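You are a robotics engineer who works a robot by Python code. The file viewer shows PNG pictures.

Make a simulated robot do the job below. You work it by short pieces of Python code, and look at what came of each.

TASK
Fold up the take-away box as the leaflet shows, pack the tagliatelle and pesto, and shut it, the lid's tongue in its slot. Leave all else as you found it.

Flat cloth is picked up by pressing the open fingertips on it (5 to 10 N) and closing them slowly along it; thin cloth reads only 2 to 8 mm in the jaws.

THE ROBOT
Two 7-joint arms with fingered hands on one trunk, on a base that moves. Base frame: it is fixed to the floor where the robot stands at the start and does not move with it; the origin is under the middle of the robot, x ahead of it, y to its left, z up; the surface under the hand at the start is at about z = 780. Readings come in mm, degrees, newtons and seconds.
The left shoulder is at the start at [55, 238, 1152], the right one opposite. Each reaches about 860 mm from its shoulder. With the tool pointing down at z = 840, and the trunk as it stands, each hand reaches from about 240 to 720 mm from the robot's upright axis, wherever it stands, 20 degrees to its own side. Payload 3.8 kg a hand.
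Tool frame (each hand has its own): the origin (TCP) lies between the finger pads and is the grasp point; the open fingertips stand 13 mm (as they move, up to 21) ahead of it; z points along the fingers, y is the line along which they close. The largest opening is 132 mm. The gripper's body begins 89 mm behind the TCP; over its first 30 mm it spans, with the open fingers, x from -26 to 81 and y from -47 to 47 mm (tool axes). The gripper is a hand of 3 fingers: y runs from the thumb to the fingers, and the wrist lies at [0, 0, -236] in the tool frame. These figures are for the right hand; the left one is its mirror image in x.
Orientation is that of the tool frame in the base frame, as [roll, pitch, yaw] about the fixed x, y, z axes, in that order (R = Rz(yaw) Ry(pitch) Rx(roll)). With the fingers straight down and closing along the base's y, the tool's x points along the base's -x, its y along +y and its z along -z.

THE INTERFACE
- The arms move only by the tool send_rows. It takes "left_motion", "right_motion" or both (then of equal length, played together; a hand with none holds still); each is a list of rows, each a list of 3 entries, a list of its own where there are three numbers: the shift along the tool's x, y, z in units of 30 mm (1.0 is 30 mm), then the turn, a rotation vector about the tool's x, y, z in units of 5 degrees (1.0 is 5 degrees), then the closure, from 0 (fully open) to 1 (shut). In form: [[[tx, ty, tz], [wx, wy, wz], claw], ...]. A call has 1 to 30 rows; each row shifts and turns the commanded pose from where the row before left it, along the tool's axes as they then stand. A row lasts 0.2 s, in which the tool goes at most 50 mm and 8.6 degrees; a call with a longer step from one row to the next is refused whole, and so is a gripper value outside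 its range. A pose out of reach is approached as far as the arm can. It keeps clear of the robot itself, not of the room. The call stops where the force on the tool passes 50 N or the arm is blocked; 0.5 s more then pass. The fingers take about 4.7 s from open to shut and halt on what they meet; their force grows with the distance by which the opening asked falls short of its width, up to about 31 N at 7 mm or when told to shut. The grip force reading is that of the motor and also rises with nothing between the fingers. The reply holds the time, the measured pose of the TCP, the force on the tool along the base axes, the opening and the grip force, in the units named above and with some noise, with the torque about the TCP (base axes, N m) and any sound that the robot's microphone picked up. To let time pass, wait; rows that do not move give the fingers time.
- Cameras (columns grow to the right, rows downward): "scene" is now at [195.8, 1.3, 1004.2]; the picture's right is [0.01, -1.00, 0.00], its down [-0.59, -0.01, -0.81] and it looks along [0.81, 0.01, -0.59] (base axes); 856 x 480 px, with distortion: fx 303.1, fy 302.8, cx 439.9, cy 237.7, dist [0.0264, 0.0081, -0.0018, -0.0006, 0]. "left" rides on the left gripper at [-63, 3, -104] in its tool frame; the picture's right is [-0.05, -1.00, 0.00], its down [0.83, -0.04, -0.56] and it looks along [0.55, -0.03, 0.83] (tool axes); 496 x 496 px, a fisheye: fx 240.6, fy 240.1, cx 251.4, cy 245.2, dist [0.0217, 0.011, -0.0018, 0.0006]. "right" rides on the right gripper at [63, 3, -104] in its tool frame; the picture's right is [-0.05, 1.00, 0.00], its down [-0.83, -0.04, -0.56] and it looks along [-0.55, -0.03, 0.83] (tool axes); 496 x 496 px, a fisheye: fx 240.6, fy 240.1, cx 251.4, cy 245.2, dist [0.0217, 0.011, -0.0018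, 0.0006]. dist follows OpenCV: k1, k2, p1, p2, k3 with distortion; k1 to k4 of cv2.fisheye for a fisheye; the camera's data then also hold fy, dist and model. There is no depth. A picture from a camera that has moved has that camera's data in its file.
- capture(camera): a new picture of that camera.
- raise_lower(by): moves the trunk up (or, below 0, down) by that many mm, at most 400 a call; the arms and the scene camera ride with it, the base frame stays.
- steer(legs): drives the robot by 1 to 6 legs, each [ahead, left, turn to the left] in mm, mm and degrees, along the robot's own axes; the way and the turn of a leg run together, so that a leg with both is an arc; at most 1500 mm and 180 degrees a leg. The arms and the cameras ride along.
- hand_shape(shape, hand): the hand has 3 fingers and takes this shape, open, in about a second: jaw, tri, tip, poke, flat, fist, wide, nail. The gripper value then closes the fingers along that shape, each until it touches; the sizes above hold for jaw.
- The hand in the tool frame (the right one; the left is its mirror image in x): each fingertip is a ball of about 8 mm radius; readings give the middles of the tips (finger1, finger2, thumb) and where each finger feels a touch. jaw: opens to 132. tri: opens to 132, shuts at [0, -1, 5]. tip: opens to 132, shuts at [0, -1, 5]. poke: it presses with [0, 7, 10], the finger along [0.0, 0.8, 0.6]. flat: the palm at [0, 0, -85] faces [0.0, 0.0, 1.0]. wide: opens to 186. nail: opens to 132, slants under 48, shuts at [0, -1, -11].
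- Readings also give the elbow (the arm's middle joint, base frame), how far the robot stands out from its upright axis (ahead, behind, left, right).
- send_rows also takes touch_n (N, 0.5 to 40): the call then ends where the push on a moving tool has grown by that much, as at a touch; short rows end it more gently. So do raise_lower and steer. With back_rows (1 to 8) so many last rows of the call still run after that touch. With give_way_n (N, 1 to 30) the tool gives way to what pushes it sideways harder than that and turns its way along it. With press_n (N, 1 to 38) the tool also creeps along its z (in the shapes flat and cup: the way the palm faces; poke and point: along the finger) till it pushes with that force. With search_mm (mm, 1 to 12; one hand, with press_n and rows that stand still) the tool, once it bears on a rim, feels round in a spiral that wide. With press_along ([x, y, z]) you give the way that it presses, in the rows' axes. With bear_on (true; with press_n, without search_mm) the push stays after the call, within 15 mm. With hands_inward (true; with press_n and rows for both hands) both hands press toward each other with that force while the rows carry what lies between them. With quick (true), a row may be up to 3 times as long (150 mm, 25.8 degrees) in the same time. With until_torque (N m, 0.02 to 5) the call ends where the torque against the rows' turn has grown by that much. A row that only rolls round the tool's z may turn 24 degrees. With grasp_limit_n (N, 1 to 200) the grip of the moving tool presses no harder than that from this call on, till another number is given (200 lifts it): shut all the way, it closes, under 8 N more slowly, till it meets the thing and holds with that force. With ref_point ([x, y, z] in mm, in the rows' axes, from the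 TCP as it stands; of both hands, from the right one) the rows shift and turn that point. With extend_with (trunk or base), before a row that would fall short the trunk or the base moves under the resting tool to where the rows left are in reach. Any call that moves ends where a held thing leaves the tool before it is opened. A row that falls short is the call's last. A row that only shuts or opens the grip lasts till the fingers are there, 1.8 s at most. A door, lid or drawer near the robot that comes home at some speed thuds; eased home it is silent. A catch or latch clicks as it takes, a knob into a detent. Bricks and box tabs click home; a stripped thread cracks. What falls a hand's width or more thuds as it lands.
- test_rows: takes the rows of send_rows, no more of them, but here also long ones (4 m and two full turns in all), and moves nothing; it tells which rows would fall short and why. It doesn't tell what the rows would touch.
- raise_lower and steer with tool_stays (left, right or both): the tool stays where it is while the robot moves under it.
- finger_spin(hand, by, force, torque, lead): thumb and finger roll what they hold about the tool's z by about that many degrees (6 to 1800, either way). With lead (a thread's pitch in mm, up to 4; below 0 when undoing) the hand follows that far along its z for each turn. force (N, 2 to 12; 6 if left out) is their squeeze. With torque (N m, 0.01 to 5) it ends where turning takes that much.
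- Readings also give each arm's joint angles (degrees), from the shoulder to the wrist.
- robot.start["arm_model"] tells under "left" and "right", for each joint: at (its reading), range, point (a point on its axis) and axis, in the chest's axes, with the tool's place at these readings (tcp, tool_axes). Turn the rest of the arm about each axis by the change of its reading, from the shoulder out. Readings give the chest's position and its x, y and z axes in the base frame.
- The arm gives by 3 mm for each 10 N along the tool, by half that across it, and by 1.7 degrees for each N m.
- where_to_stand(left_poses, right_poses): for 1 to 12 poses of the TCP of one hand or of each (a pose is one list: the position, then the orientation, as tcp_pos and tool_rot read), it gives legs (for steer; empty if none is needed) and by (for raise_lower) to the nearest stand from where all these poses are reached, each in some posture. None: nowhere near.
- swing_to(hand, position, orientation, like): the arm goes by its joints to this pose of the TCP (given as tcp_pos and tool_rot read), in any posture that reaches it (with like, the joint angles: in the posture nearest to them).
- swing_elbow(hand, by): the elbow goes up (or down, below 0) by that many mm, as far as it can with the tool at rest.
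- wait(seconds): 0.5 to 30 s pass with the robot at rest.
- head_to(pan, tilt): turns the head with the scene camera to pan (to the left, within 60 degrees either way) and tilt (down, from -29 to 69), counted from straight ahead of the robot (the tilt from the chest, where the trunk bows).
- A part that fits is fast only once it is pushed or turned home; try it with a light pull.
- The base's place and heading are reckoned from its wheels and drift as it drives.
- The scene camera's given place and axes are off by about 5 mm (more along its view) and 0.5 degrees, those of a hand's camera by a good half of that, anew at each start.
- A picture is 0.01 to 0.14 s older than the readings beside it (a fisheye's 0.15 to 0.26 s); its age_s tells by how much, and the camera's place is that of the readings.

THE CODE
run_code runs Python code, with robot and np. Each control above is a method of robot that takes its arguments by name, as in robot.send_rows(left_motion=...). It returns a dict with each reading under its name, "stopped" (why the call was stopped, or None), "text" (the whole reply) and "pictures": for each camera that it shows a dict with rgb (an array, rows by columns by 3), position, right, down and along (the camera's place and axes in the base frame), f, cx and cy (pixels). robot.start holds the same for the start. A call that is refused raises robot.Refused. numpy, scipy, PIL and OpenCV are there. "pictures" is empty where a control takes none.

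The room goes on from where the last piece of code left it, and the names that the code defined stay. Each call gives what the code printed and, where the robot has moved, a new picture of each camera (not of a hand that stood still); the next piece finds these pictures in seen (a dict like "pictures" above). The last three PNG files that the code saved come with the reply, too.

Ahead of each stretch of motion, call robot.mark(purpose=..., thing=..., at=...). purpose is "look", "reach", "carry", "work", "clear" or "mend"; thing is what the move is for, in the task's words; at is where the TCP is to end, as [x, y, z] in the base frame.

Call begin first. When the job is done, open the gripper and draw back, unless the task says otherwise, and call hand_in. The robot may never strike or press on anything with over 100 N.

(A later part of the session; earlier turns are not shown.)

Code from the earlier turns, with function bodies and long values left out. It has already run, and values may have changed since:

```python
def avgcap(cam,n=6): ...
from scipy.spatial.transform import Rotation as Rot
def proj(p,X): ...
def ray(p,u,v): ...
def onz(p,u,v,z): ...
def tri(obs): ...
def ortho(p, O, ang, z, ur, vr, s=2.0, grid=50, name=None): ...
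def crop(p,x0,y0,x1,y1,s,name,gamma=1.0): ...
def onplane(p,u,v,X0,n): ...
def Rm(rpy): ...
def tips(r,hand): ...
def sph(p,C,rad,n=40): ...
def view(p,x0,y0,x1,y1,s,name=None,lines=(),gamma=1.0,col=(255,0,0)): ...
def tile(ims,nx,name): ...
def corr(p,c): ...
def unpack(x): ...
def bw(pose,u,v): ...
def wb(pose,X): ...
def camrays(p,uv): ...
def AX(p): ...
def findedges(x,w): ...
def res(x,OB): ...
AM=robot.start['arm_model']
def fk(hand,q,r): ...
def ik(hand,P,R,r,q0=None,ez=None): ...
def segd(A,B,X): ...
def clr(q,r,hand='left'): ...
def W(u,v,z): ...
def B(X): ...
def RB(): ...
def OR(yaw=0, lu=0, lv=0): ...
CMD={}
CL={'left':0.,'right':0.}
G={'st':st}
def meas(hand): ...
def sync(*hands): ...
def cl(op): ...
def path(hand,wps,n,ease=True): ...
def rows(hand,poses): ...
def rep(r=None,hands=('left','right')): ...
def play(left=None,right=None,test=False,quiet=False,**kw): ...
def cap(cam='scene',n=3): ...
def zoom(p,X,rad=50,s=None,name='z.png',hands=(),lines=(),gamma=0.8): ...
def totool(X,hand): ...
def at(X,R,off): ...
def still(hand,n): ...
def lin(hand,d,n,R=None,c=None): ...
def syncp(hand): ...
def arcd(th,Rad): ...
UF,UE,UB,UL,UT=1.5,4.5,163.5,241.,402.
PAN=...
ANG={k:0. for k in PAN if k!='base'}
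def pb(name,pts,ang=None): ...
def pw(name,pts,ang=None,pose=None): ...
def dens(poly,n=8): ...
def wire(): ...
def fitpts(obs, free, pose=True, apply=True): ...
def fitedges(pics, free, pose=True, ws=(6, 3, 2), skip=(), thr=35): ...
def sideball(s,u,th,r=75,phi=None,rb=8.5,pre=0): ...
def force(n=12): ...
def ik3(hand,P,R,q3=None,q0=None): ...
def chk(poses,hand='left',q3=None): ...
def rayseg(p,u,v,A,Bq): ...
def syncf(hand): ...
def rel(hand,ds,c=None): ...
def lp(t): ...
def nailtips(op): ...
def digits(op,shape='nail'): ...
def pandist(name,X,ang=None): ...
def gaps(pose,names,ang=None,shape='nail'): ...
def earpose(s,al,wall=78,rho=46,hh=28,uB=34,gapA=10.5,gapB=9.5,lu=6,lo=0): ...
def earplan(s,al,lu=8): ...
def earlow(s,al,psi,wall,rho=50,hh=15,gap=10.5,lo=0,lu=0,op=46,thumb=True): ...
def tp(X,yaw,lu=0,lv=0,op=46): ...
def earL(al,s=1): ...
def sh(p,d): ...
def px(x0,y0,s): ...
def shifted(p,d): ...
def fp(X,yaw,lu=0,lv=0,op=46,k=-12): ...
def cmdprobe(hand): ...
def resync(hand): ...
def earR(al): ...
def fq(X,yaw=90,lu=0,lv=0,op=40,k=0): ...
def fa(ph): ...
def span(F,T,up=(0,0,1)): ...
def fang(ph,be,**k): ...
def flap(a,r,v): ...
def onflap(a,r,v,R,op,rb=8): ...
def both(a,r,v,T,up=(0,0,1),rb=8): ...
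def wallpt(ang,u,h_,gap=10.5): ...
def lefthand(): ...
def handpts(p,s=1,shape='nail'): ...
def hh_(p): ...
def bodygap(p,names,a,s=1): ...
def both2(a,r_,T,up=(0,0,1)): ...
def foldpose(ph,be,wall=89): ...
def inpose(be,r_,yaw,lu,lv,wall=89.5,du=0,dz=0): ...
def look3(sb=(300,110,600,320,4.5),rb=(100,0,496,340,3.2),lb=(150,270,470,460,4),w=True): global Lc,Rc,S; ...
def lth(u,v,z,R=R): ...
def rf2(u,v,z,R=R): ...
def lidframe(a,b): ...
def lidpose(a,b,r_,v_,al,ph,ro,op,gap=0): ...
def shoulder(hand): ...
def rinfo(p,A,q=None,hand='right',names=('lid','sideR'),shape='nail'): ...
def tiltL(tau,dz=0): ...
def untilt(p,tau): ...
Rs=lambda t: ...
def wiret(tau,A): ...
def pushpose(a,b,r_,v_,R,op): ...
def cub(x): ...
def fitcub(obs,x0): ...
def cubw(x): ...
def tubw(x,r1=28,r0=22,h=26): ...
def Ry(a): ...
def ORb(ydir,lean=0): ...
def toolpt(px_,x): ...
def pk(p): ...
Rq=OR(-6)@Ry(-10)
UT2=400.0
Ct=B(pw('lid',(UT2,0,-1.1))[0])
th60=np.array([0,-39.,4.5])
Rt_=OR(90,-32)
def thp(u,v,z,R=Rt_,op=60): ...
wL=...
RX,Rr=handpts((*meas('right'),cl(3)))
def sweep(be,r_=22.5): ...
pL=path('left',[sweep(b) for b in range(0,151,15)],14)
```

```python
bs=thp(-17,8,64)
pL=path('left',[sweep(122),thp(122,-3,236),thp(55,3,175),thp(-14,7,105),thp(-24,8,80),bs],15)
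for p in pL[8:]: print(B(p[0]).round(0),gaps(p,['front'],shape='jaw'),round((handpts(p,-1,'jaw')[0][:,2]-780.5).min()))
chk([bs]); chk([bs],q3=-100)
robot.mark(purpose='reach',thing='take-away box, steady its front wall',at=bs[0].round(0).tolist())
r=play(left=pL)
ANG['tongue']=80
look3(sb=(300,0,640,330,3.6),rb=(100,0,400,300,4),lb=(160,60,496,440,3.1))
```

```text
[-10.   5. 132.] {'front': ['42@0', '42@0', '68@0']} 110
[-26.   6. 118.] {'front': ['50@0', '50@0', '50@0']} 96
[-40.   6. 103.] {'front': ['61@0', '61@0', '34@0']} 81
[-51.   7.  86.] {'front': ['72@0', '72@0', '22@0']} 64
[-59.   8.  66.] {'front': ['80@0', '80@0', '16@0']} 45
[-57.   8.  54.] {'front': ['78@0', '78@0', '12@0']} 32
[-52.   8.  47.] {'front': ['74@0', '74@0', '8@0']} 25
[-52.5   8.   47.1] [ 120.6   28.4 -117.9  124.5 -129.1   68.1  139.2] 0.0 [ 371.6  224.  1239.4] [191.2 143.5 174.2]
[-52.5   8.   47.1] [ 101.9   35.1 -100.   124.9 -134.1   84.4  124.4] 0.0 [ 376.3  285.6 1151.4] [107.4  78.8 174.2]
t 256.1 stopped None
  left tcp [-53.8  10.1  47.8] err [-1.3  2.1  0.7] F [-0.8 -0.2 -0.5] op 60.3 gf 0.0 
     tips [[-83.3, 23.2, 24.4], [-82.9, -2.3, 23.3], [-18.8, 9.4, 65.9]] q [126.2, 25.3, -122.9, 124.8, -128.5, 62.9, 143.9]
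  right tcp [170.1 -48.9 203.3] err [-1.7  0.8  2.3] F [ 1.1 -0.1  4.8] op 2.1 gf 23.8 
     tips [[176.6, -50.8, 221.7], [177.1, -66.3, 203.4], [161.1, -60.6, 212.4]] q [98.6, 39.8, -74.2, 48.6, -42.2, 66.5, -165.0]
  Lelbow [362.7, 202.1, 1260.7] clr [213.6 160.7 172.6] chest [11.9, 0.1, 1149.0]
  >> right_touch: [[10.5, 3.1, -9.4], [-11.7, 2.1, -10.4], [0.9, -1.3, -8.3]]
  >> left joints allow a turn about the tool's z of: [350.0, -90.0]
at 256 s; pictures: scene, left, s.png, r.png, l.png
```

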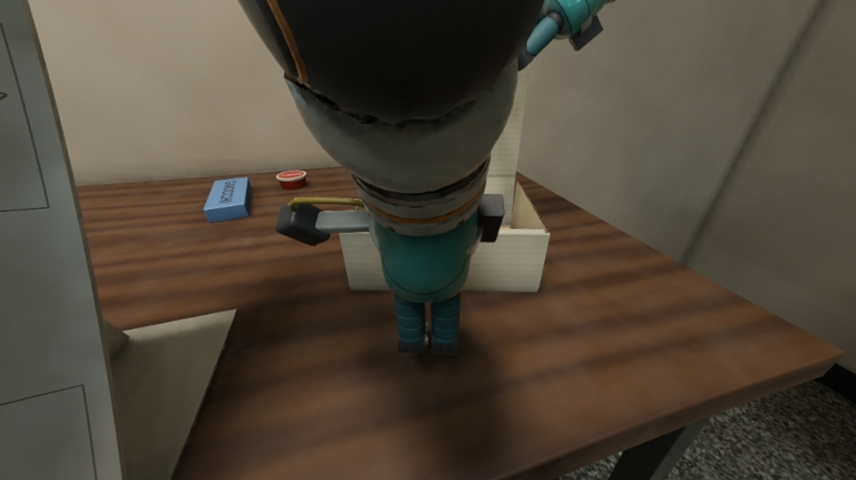

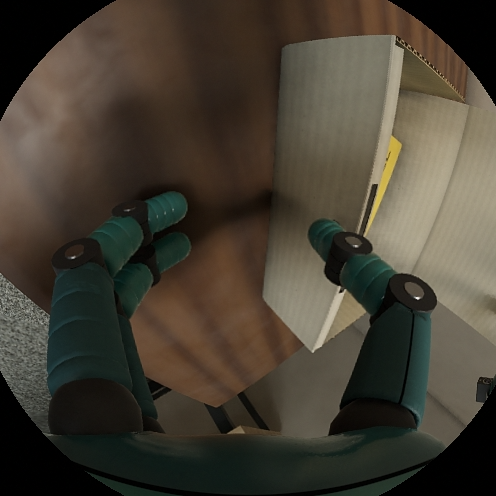

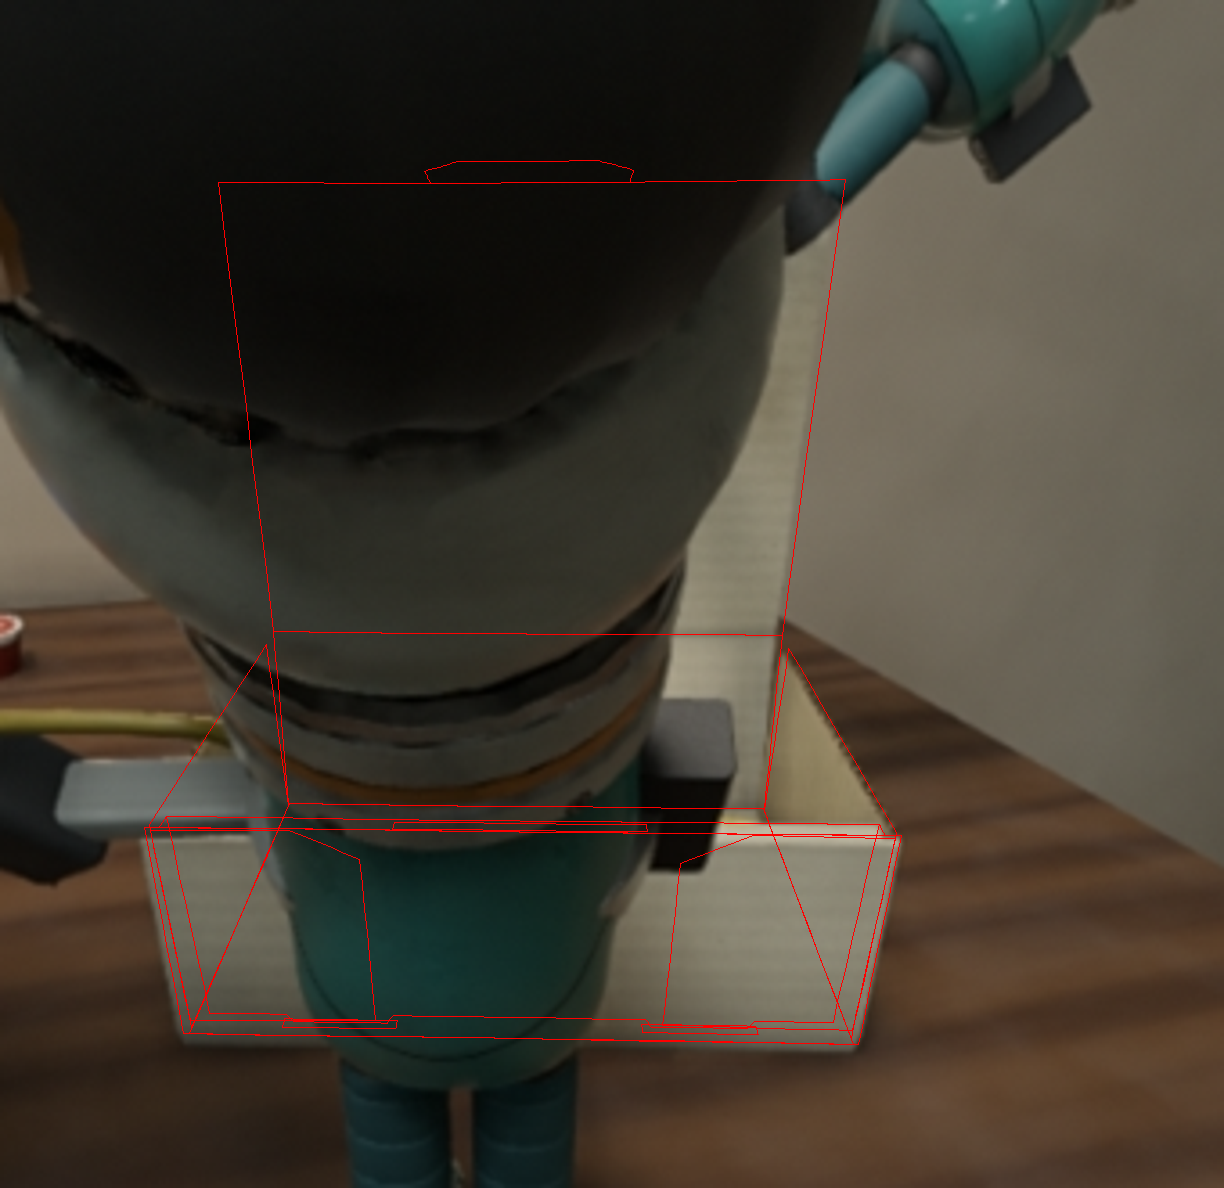

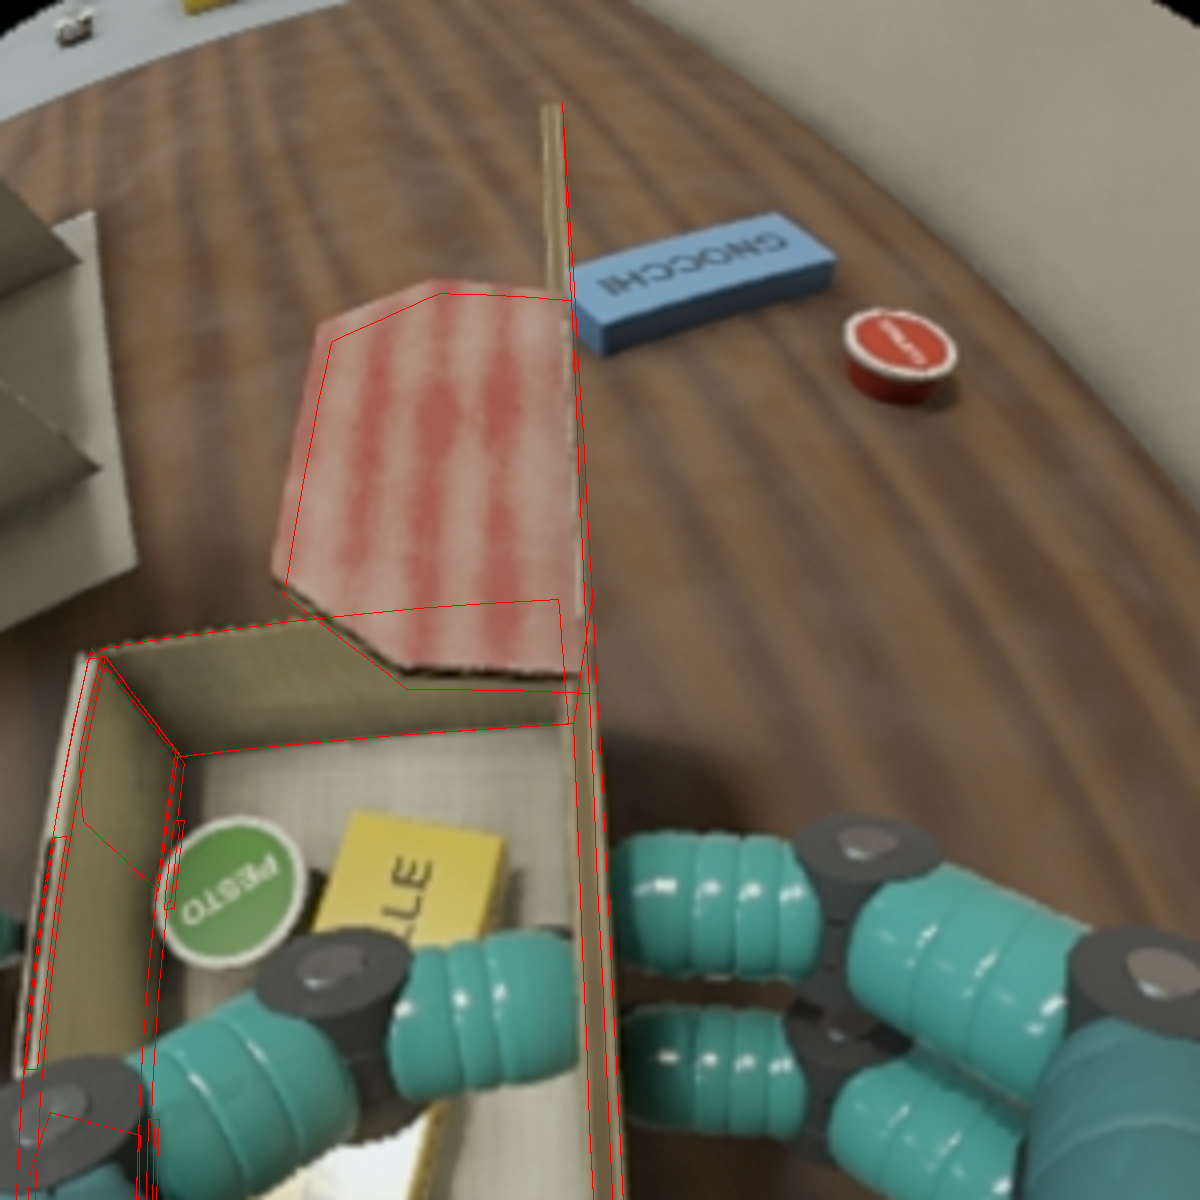

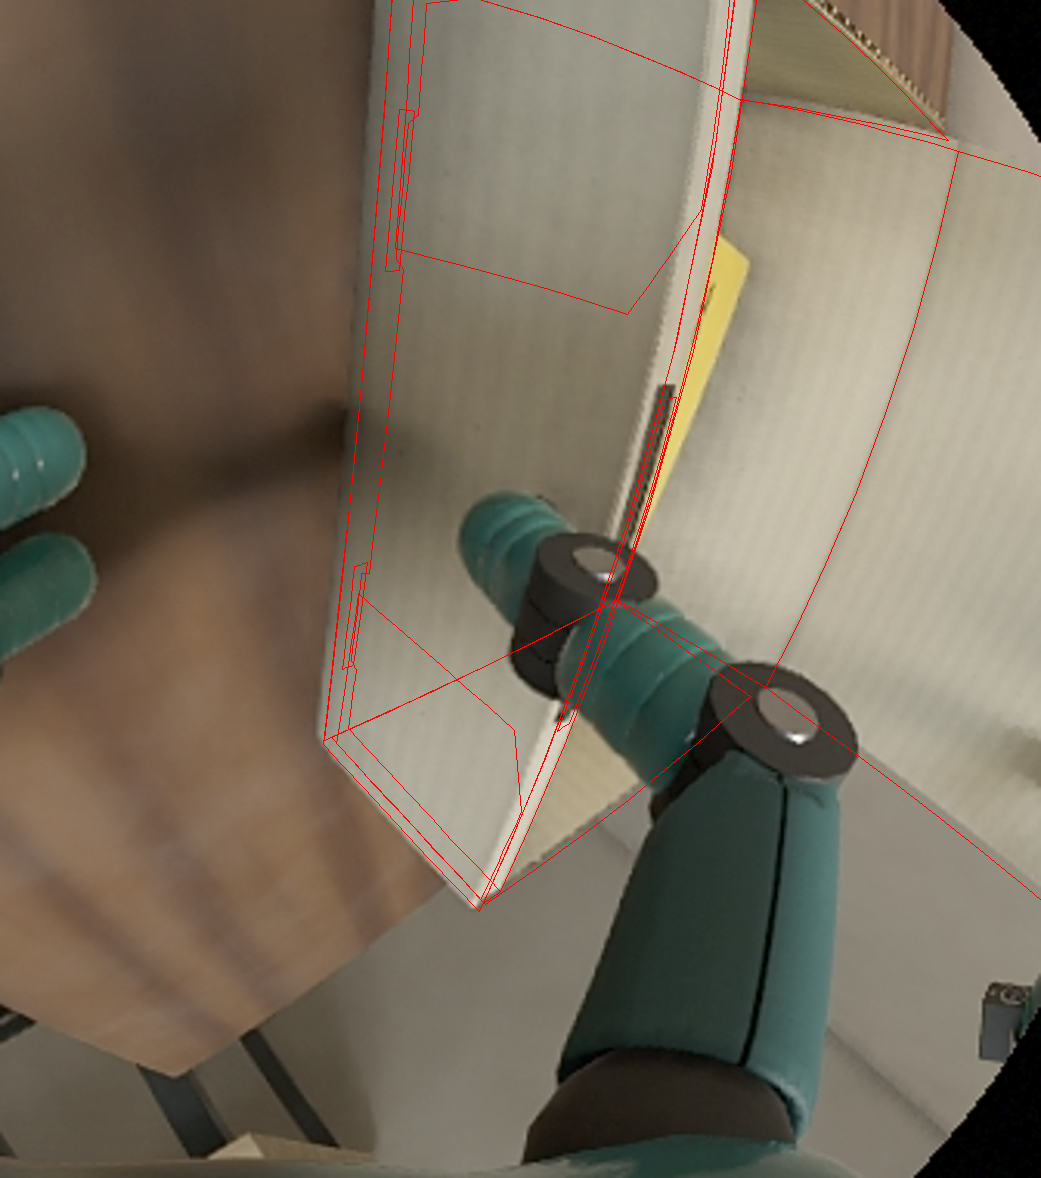

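```python
import inspect
print(PAN); print(UL,UT2)
S=cap('scene');Lc=cap('left');Rc=cap('right')
view(S,0,0,856,480,1.6,'s.png',()); view(Rc,0,0,496,496,2,'r.png',(),gamma=0.8); view(Lc,0,0,496,496,2,'l.png',(),gamma=0.7)
rep()
```

```text
{'base': (None, None, None, [(1.5, -106.3), (163.5, -106.3), (163.5, 106.3), (1.5, 106.3)]), 'front': ('base', (1.5, 0), (0, 1), [(1.5, -108), (-74.3, -108), (-74.3, 108), (1.5, 108)]), 'spine': ('front', (-74.3, 0), (0, 1), [(-74.3, -103.5), (-81.0, -103.5), (-81.0, 103.5), (-74.3, 103.5)]), 'inner': ('spine', (-81.0, 0), (0, 1), [(-81.0, -103.5), (-153.6, -101), (-153.6, -76), (-156.6, -74), (-156.6, -43), (-153.6, -41), (-153.6, 41), (-156.6, 43), (-156.6, 74), (-153.6, 76), (-153.6, 101), (-81.0, 103.5)]), 'back': ('base', (163.5, 0), (0, -1), [(163.5, -106.7), (241.0, -106.7), (241.0, 106.7), (163.5, 106.7)]), 'lid': ('back', (241.0, 0), (0, -1), [(241.0, -106.7), (400.0, -106.7), (400.0, -34.0), (400.0, 34.0), (400.0, 106.7), (241.0, 106.7)]), 'tongue': ('lid', (400.0, 0), (0, -1), [(400.0, -34), (418, -34), (431.5, -22), (431.5, 22), (418, 34), (400.0, 34)]), 'sideL': ('base', (0, 106.3), (1, 0), [(4.5, 106.3), (4.5, 181.4), (161.5, 181.4), (161.5, 106.3)]), 'earL': ('sideL', (4.5, 0), (0, 1), [(4.5, 109.3), (-55.8, 109.3), (-55.8, 169.5), (-36, 179.4), (4.5, 179.4)]), 'sideR': ('base', (0, -106.3), (-1, 0), [(4.5, -106.3), (4.5, -181.4), (161.5, -181.4), (161.5, -106.3)]), 'earR': ('sideR', (4.5, 0), (0, 1), [(4.5, -109.3), (-55.8, -109.3), (-55.8, -169.5), (-36, -179.4), (4.5, -179.4)])}
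241.0 400.0
t 256.1 stopped None
  left tcp [-53.8  10.1  47.8] err [-1.3  2.1  0.7] F [-0.8 -0.2 -0.5] op 60.3 gf 0.0 
     tips [[-83.3, 23.2, 24.4], [-82.9, -2.3, 23.3], [-18.8, 9.4, 65.9]] q [126.2, 25.3, -122.9, 124.8, -128.5, 62.9, 143.9]
  right tcp [170.1 -48.9 203.3] err [-1.7  0.8  2.3] F [ 1.1 -0.1  4.8] op 2.1 gf 23.8 
     tips [[176.6, -50.8, 221.7], [177.1, -66.3, 203.4], [161.1, -60.6, 212.4]] q [98.6, 39.8, -74.2, 48.6, -42.2, 66.5, -165.0]
  Lelbow [362.7, 202.1, 1260.7] clr [213.6 160.7 172.6] chest [11.9, 0.1, 1149.0]
  >> right_touch: [[10.5, 3.1, -9.4], [-11.7, 2.1, -10.4], [0.9, -1.3, -8.3]]
  >> left joints allow a turn about the tool's z of: [350.0, -90.0]
at 256 s; pictures: s.png, r.png, l.png
```

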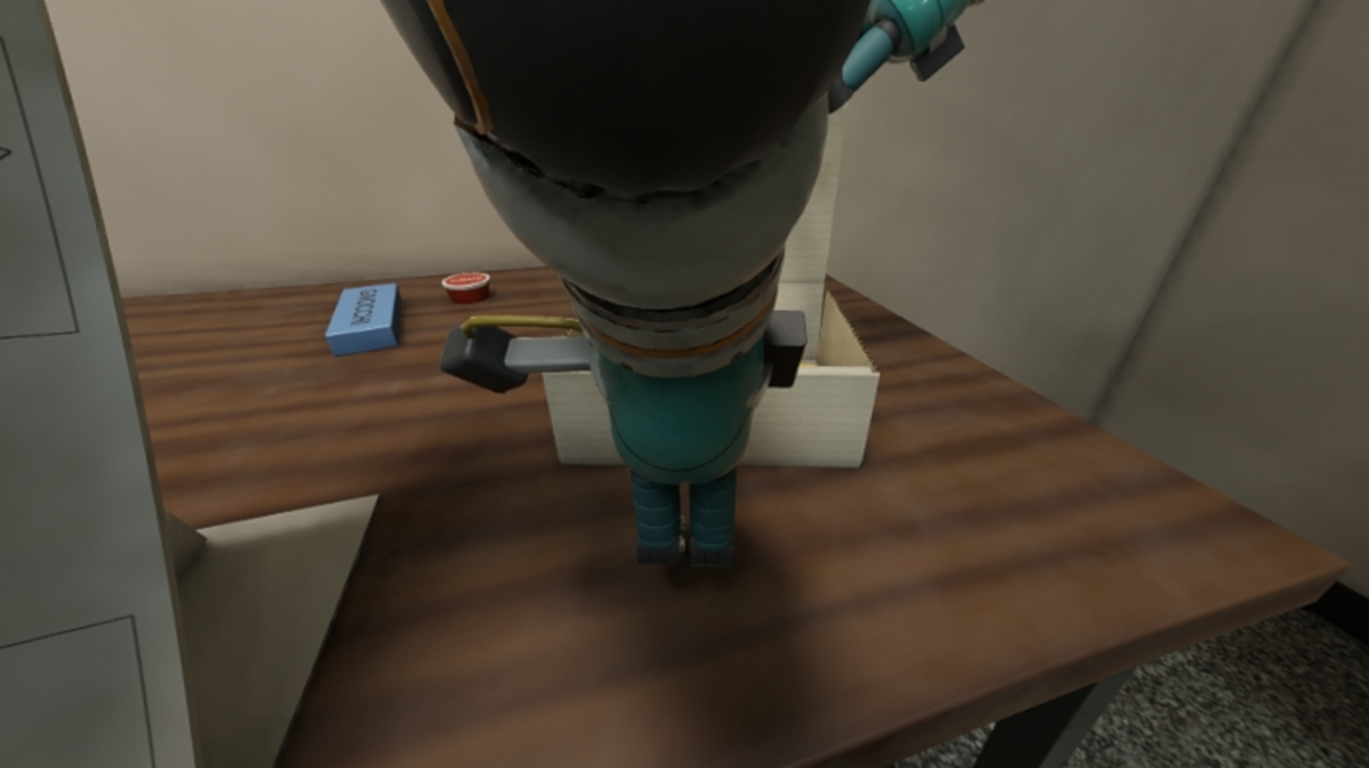

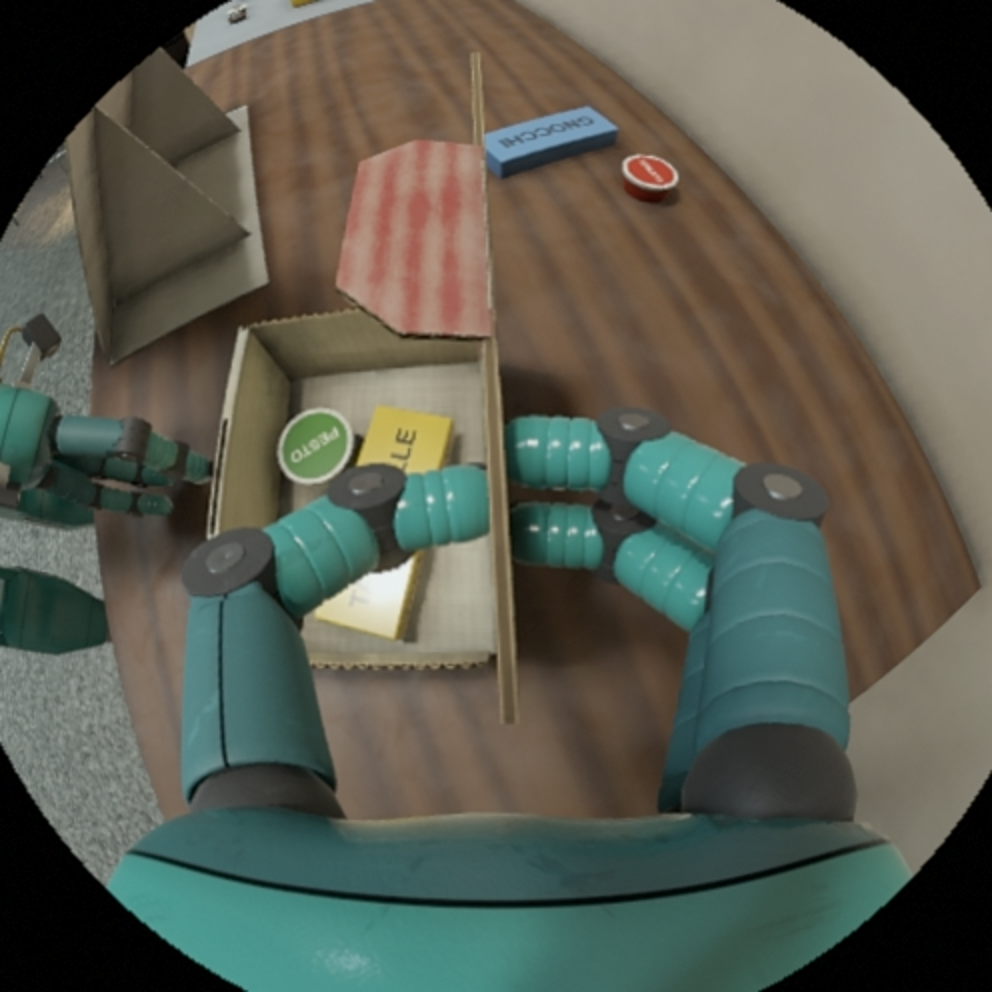

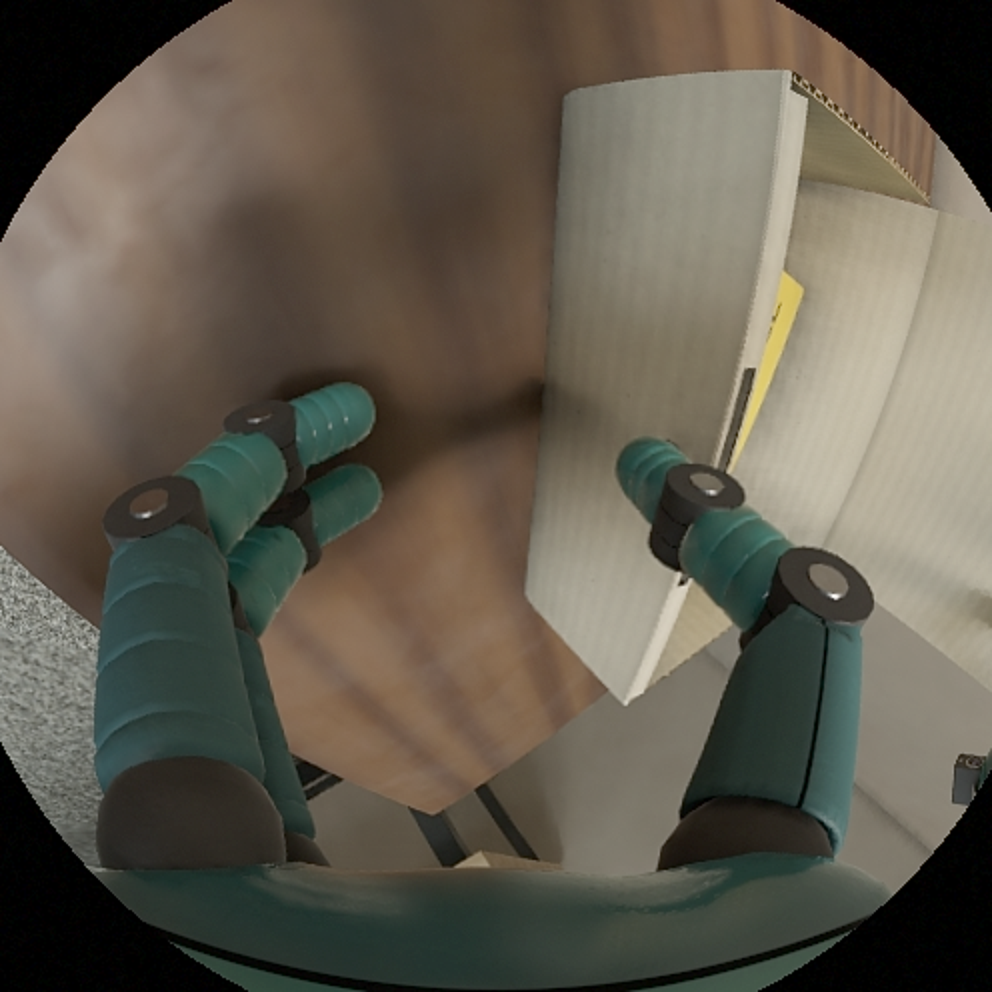

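```python
print(AM['right']['range'], G['st']['right_moment'], RB().T@np.array(G['st']['right_moment']))
p0,A0=lidpose(83,8,132,-58,-40,0,0,2)
print(B(p0[0]),B(CMD['right'][0]),np.degrees(Rot.from_matrix(p0[1].T@CMD['right'][1]).as_rotvec()))
for a,b in [(85,20),(85,35),(85,50),(85,65),(86,80)]:
    for ph in (-50,-35,-20,0,20,35,50):
        p,A=lidpose(a,b,132,-58,-40,ph,0,2)
        q,er=ik3('right',p[0],p[1])
        q2,er2=ik('right',p[0],p[1],G['st'])
        print(a,b,ph,'rot',np.degrees(Rot.from_matrix(p0[1].T@p[1]).as_rotvec()).round(0),q.round(0),round(er,1),'|',q2.round(0),round(er2,1))
```

```text
[[-66.0, 170.0], [-23.0, 147.0], [-147.0, 147.0], [2.0, 144.0], [-164.0, 164.0], [-115.0, 115.0], [-172.0, 172.0]] [-0.04, -0.01, 0.03] [-0. -0.  0.]
[172.  -49.7 202. ] [171.9 -49.7 201. ] [0. 0. 0.]
85 20 -50 rot [ 41.  -5. -10.] [  96.   22.  -37.   29.  -77.  114. -171.] 81.8 | [  96.   22.  -37.   29.  -77.  114. -171.] 81.8
85 20 -35 rot [ 26.  -3. -10.] [  93.   22.  -25.   32.  -88.  108. -171.] 39.6 | [  93.   22.  -24.   32.  -90.  108. -171.] 39.6
85 20 -20 rot [ 11.  -2. -11.] [  91.   31.  -43.   41.  -71.   91. -171.] 1.2 | [  90.   29.  -37.   40.  -76.   93. -171.] 0.0
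85 20 0 rot [ -9.   0. -11.] [  94.   52.  -74.   76.  -49.   48. -164.] 0.0 | [  94.   52.  -74.   76.  -49.   48. -164.] 0.0
85 20 20 rot [-29.   2. -11.] [  89.   59.  -74.   96.  -88.   22. -127.] 0.0 | [ 109.   59. -103.   96.  -46.    5. -156.] 0.0
85 20 35 rot [-44.   3. -10.] [ 115.   56. -117.  105.  -27.  -24. -171.] 0.2 | [ 116.   56. -117.  105.  -27.  -24. -171.] 0.0
85 20 50 rot [-59.   5. -10.] [ 117.   49. -123.  110.  -23.  -50. -171.] 0.1 | [ 117.   49. -123.  110.  -23.  -50. -171.] 0.0
85 35 -50 rot [ 31.  -9. -20.] [  89.   24.  -29.   46.  -89.  112. -171.] 40.3 | [  89.   23.  -28.   46.  -90.  112. -171.] 40.3
85 35 -35 rot [ 16.  -7. -21.] [  84.   28.  -29.   55.  -87.  100. -171.] 7.2 | [  84.   27.  -26.   55.  -90.  101. -171.] 7.1
85 35 -20 rot [  1.  -4. -22.] [  91.   49.  -65.   74.  -57.   62. -171.] 0.1 | [  90.   49.  -65.   74.  -57.   62. -171.] 0.0
85 35 0 rot [-19.  -0. -22.] [  89.   60.  -74.   95.  -65.   29. -160.] 0.0 | [  91.   60.  -78.   95.  -62.   28. -162.] 0.0
85 35 20 rot [-38.   4. -22.] [ 110.   61. -112.  108.  -44.  -18. -171.] 0.3 | [ 110.   60. -112.  108.  -44.  -18. -171.] 0.0
85 35 35 rot [-53.   7. -22.] [ 113.   53. -124.  112.  -40.  -47. -171.] 0.2 | [ 114.   53. -124.  112.  -40.  -47. -171.] 0.0
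85 35 50 rot [-68.  10. -21.] [ 113.   42. -130.  111.  -35.  -73. -171.] 0.2 | [ 113.   42. -130.  111.  -35.  -73. -171.] 0.0
85 50 -50 rot [ 20. -14. -30.] [  83.   31.  -35.   67.  -89.  101. -171.] 13.9 | [  82.   30.  -34.   67.  -90.  101. -171.] 13.9
85 50 -35 rot [  6. -10. -32.] [  84.   46.  -54.   80.  -73.   72. -171.] 0.4 | [  84.   46.  -53.   80.  -74.   72. -171.] 0.0
85 50 -20 rot [ -9.  -6. -33.] [  90.   59.  -74.   95.  -65.   40. -171.] 0.0 | [  91.   59.  -75.   95.  -64.   40. -171.] 0.0
85 50 0 rot [-28.  -0. -34.] [  82.   63.  -74.  108. -100.   15. -141.] 0.0 | [  71.   60.  -59.  107. -101.   25. -146.] 0.0
85 50 20 rot [-48.   6. -34.] [ 114.   53. -130.  113.  -54.  -46. -171.] 0.4 | [ 114.   53. -130.  113.  -54.  -47. -171.] 0.0
85 50 35 rot [-62.  11. -33.] [ 113.   42. -138.  111.  -48.  -74. -171.] 0.2 | [ 113.   42. -138.  111.  -48.  -74. -171.] 0.0
85 50 50 rot [-77.  15. -33.] [  26.   14.  -22.  105. -163.    3. -146.] 0.1 | [  26.   13.  -21.  105. -139.    4. -171.] 0.0
85 65 -50 rot [ 10. -19. -40.] [  84.   46.  -56.   87.  -82.   75. -171.] 0.6 | [  83.   45.  -54.   87.  -83.   76. -171.] 0.0
85 65 -35 rot [ -5. -13. -42.] [  90.   58.  -74.   99.  -77.   44. -169.] 0.0 | [  93.   59.  -79.   99.  -74.   41. -170.] 0.0
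85 65 -20 rot [-19.  -8. -44.] [  83.   63.  -74.  108.  -92.   26. -158.] 0.0 | [  81.   62.  -72.  108.  -93.   27. -158.] 0.0
85 65 0 rot [-38.  -0. -45.] [ 120.   51. -138.  113.  -62.  -41. -171.] 0.5 | [ 120.   51. -139.  113.  -61.  -42. -171.] 0.0
85 65 20 rot [-57.   8. -46.] [  37.   42.  -38.  110. -163.    8. -130.] 0.1 | [  32.   35.  -30.  110. -128.   13. -171.] 0.0
85 65 35 rot [-71.  14. -45.] [  30.   30.  -34.  103. -134.   -8. -171.] 0.2 | [  30.   30.  -34.  103. -134.   -8. -171.] 0.0
85 65 50 rot [-85.  21. -44.] [  31.   24.  -38.   93. -138.  -29. -171.] 0.1 | [  31.   24.  -38.   93. -138.  -29. -171.] 0.0
86 80 -50 rot [ -2. -23. -50.] [  88.   56.  -74.  105.  -95.   50. -162.] 0.0 | [  93.   57.  -81.  105.  -92.   45. -161.] 0.0
86 80 -35 rot [-16. -17. -53.] [  81.   61.  -74.  112. -111.   33. -153.] 0.0 | [  75.   59.  -67.  112. -111.   38. -156.] 0.0
86 80 -20 rot [-30. -10. -55.] [  72.   63.  -74.  115. -143.   18. -129.] 0.0 | [  52.   53.  -47.  114. -124.   33. -161.] 0.0
86 80 0 rot [-48.   0. -57.] [  44.   51.  -49.  111. -163.    8. -133.] 0.1 | [  38.   45.  -40.  111. -131.   13. -171.] 0.0
86 80 20 rot [-66.  10. -58.] [  35.   40.  -45.  100. -138.  -16. -171.] 0.1 | [  35.   40.  -45.  101. -138.  -16. -171.] 0.0
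86 80 35 rot [-80.  18. -58.] [  36.   33.  -48.   89. -141.  -37. -171.] 0.1 | [  36.   33.  -48.   89. -141.  -37. -171.] 0.0
86 80 50 rot [-93.  27. -57.] [  40.   25.  -52.   73. -141.  -60. -171.] 0.1 | [  40.   25.  -52.   73. -141.  -59. -171.] 0.0
at 256 s; pictures: none, as the robot has not moved
```

```python
def lr(pr,pl=None):
    pl=pl or (CMD['left'][0],CMD['left'][1],CL['left'])
    X,r1=handpts(pr,1,'nail'); Y,r2=handpts(pl,-1,'jaw')
    return (np.linalg.norm(X[:,None]-Y[None],axis=2)-r1[:,None]-r2[None]).min()
seq=[(84,20,-4,2),(85,35,-11,2),(86,50,-20,3),(86,55,-24,3),(86,56,-27,30),(86,58,-33,60),(86,62,-42,76),(86,68,-52,76),(86,74,-60,76),(86,80,-66,76),(90,90,-75,76)]
q=None
for a,b,ph,op in seq:
    p,A=lidpose(a,b,132,-58,-40,ph,0,op)
    print(a,b,ph,op,end=' '); q=rinfo(p,A,q,names=('lid','sideR','front')); print('    lr %.0f'%lr(p), ik3('right',p[0],p[1])[0].round(0), 'head %.0f'%np.linalg.norm(p[0]-236*p[1][:,2]-np.array(S['position'])))
```

```text
84 20 -4 2 [142. -50. 199.] wrist [ 121. -231.  350.] d 547 q [  95.   49.  -74.   68.  -47.   56. -167.] 0.0 tab 194 {'lid': ['0@0', '0@0', '1@0'], 'sideR': ['144@0', '122@0', '126@3'], 'front': ['195@0', '186@0', '153@8']} [22, 158, 194]
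    lr 158 [  96.   49.  -74.   68.  -46.   55. -167.] head 471
85 35 -11 2 [107. -51. 186.] wrist [  71. -229.  338.] d 498 q [  93.   56.  -74.   85.  -54.   45. -170.] 0.0 tab 180 {'lid': ['0@0', '0@0', '0@0'], 'sideR': ['133@0', '113@0', '107@4'], 'front': ['159@0', '154@0', '118@8']} [22, 149, 162]
    lr 127 [  93.   56.  -74.   85.  -54.   45. -170.] head 425
86 50 -20 3 [ 75. -53. 164.] wrist [  29. -223.  321.] d 458 q [  92.   60.  -77.   96.  -64.   37. -171.] 0.0 tab 154 {'lid': ['0@0', '0@0', '0@0'], 'sideR': ['114@0', '95@0', '80@7'], 'front': ['121@0', '120@0', '82@8']} [25, 127, 131]
    lr 100 [  90.   60.  -74.   96.  -66.   39. -170.] head 384
86 55 -24 3 [ 68. -53. 156.] wrist [  20. -219.  318.] d 450 q [  92.   60.  -79.   99.  -67.   36. -171.] 0.0 tab 145 {'lid': ['0@0', '0@0', '-0@0'], 'sideR': ['106@0', '89@0', '71@7'], 'front': ['109@0', '109@0', '72@8']} [27, 120, 123]
    lr 94 [  89.   60.  -74.   98.  -71.   39. -169.] head 374
86 56 -27 30 [ 55. -59. 147.] wrist [  15. -220.  315.] d 444 q [  92.   61.  -79.  100.  -68.   38. -171.] 0.0 tab 130 {'lid': ['0@0', '0@0', '23@0'], 'sideR': ['105@0', '87@0', '55@3'], 'front': ['107@0', '107@0', '53@3']} [29, 116, 117]
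    lr 87 [  88.   60.  -74.  100.  -71.   41. -169.] head 370
86 58 -33 60 [ 39. -72. 143.] wrist [  12. -223.  322.] d 441 q [  90.   62.  -76.  101.  -70.   45. -171.] 0.0 tab 122 {'lid': ['0@0', '0@0', '42@13'], 'sideR': ['101@0', '84@0', '46@1'], 'front': ['102@0', '102@0', '43@0']} [42, 121, 120]
    lr 87 [  89.   62.  -74.  101.  -71.   46. -171.] head 372
86 62 -42 76 [ 28. -84. 142.] wrist [  16. -218.  336.] d 443 q [  89.   61.  -71.  100.  -72.   55. -171.] 0.0 tab 114 {'lid': ['0@0', '0@0', '47@4'], 'sideR': ['95@0', '78@0', '37@0'], 'front': ['92@0', '94@0', '35@0']} [56, 129, 129]
    lr 92 [  89.   61.  -71.  100.  -72.   55. -171.] head 376
86 68 -52 76 [ 22. -88. 134.] wrist [  20. -199.  342.] d 448 q [  92.   58.  -74.   99.  -75.   61. -171.] 0.0 tab 109 {'lid': ['0@0', '0@0', '40@2'], 'sideR': ['85@0', '69@0', '33@0'], 'front': ['77@0', '81@0', '31@0']} [63, 128, 128]
    lr 82 [  92.   58.  -74.   99.  -74.   61. -171.] head 370
86 74 -60 76 [ 17. -90. 124.] wrist [  16. -180.  342.] d 446 q [  94.   57.  -76.   99.  -78.   64. -169.] 0.0 tab 101 {'lid': ['0@0', '0@0', '35@1'], 'sideR': ['75@0', '60@0', '29@0'], 'front': ['62@0', '69@0', '27@0']} [70, 122, 122]
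    lr 73 [  93.   56.  -74.   99.  -79.   65. -169.] head 357
86 80 -66 76 [ 13. -91. 113.] wrist [   5. -165.  337.] d 439 q [  96.   55.  -78.  101.  -83.   65. -166.] 0.0 tab 91 {'lid': ['0@0', '0@0', '32@0'], 'sideR': ['66@0', '51@0', '24@0'], 'front': ['48@0', '57@0', '21@0']} [75, 113, 113]
    lr 67 [  93.   55.  -74.  101.  -85.   67. -166.] head 339
90 90 -75 76 [  3. -92.  81.] wrist [ -37. -139.  309.] d 407 q [  95.   54.  -83.  109. -100.   64. -155.] 0.0 tab 59 {'lid': ['0@0', '0@0', '28@0'], 'sideR': ['51@0', '36@0', '25@0'], 'front': ['16@0', '33@0', '22@0']} [83, 86, 85]
    lr 40 [  89.   53.  -74.  109. -103.   70. -156.] head 284
at 256 s; pictures: none, as the robot has not moved
```

```python
wp=[lidpose(a,b,132,-58,-40,ph,0,op)[0] for a,b,ph,op in [(84,20,-2,2),(85,33,-6,2),(86,46,-13,2.5),(86,58,-22,3)]]
wp=[(p[0],p[1],1.0) for p in wp]
pr=path('right',wp,16); pl=path('left',[thp(-12,8,64)],16)
play(left=pl,right=pr,test=True)
```

```text
every row is in reach
left fingertips at the last pose, as now bent (base frame): [[389.0, 45.0, 806.0], [390.0, 21.0, 806.0], [454.0, 36.0, 848.0]]
right fingertips at the last pose, as now bent (base frame): [[528.0, -18.0, 948.0], [544.0, -33.0, 938.0], [524.0, -33.0, 936.0]]
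at 256 s; pictures: scene
```

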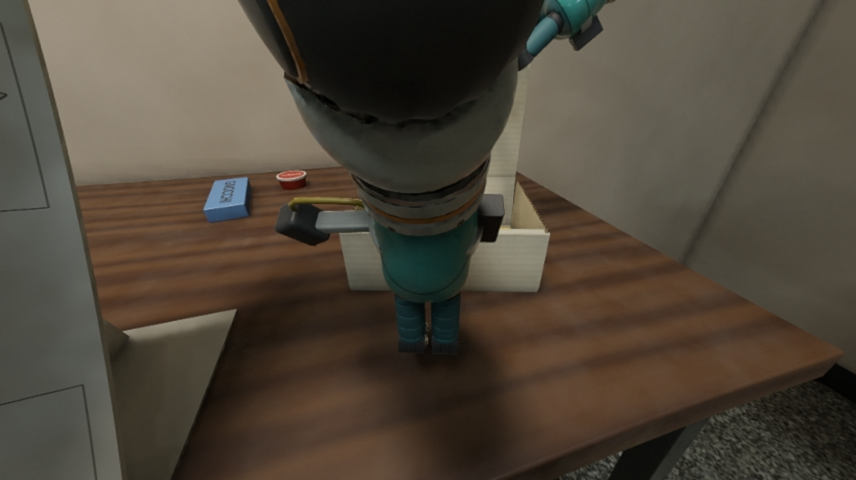

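```python
robot.mark(purpose="work",thing="the box's lid",at=[float(x) for x in wp[-1][0]])
r=play(left=pl,right=pr,grasp_limit_n=9)
print(RB().T@np.array(r['right_moment']))
ANG.update(back=86,lid=58)
look3(sb=(250,0,700,320,2.5),rb=(0,0,496,496,2),lb=(0,0,496,496,2))
```

```text
t 259.7 stopped None
  left tcp [-48.3   9.4  50. ] err [-0.9  1.4  2.9] F [ 0.3 -0.5  0.3] op 60.3 gf 0.2 
     tips [[-77.8, 22.5, 26.6], [-77.5, -3.0, 25.5], [-13.3, 8.7, 68.1]] q [126.0, 25.6, -123.1, 123.9, -128.4, 62.2, 142.8]
  right tcp [ 62.3 -50.8 147.8] err [-1.6  2.2 -2.5] F [-1.  -0.8  2.4] op 3.1 gf 8.7 
     tips [[58.6, -48.4, 166.1], [72.1, -65.1, 155.2], [51.0, -63.3, 149.6]] q [91.1, 61.9, -81.2, 103.9, -77.2, 28.0, -164.2]
  Lelbow [364.7, 204.1, 1262.5] clr [214.1 158.9 172.8] chest [11.2, 0.8, 1149.5]
  >> right_touch: [[13.9, 2.2, -3.5], [-8.8, 3.1, -4.9], [0.4, -4.0, -15.1]]
  >> left joints allow a turn about the tool's z of: [350.0, -90.0]
  >> right joints allow a turn about the tool's z of: [360.0, -10.0]
[ 0.1 -0.  -0.1]
at 260 s; pictures: scene, right, left, s.png, r.png, l.png
```

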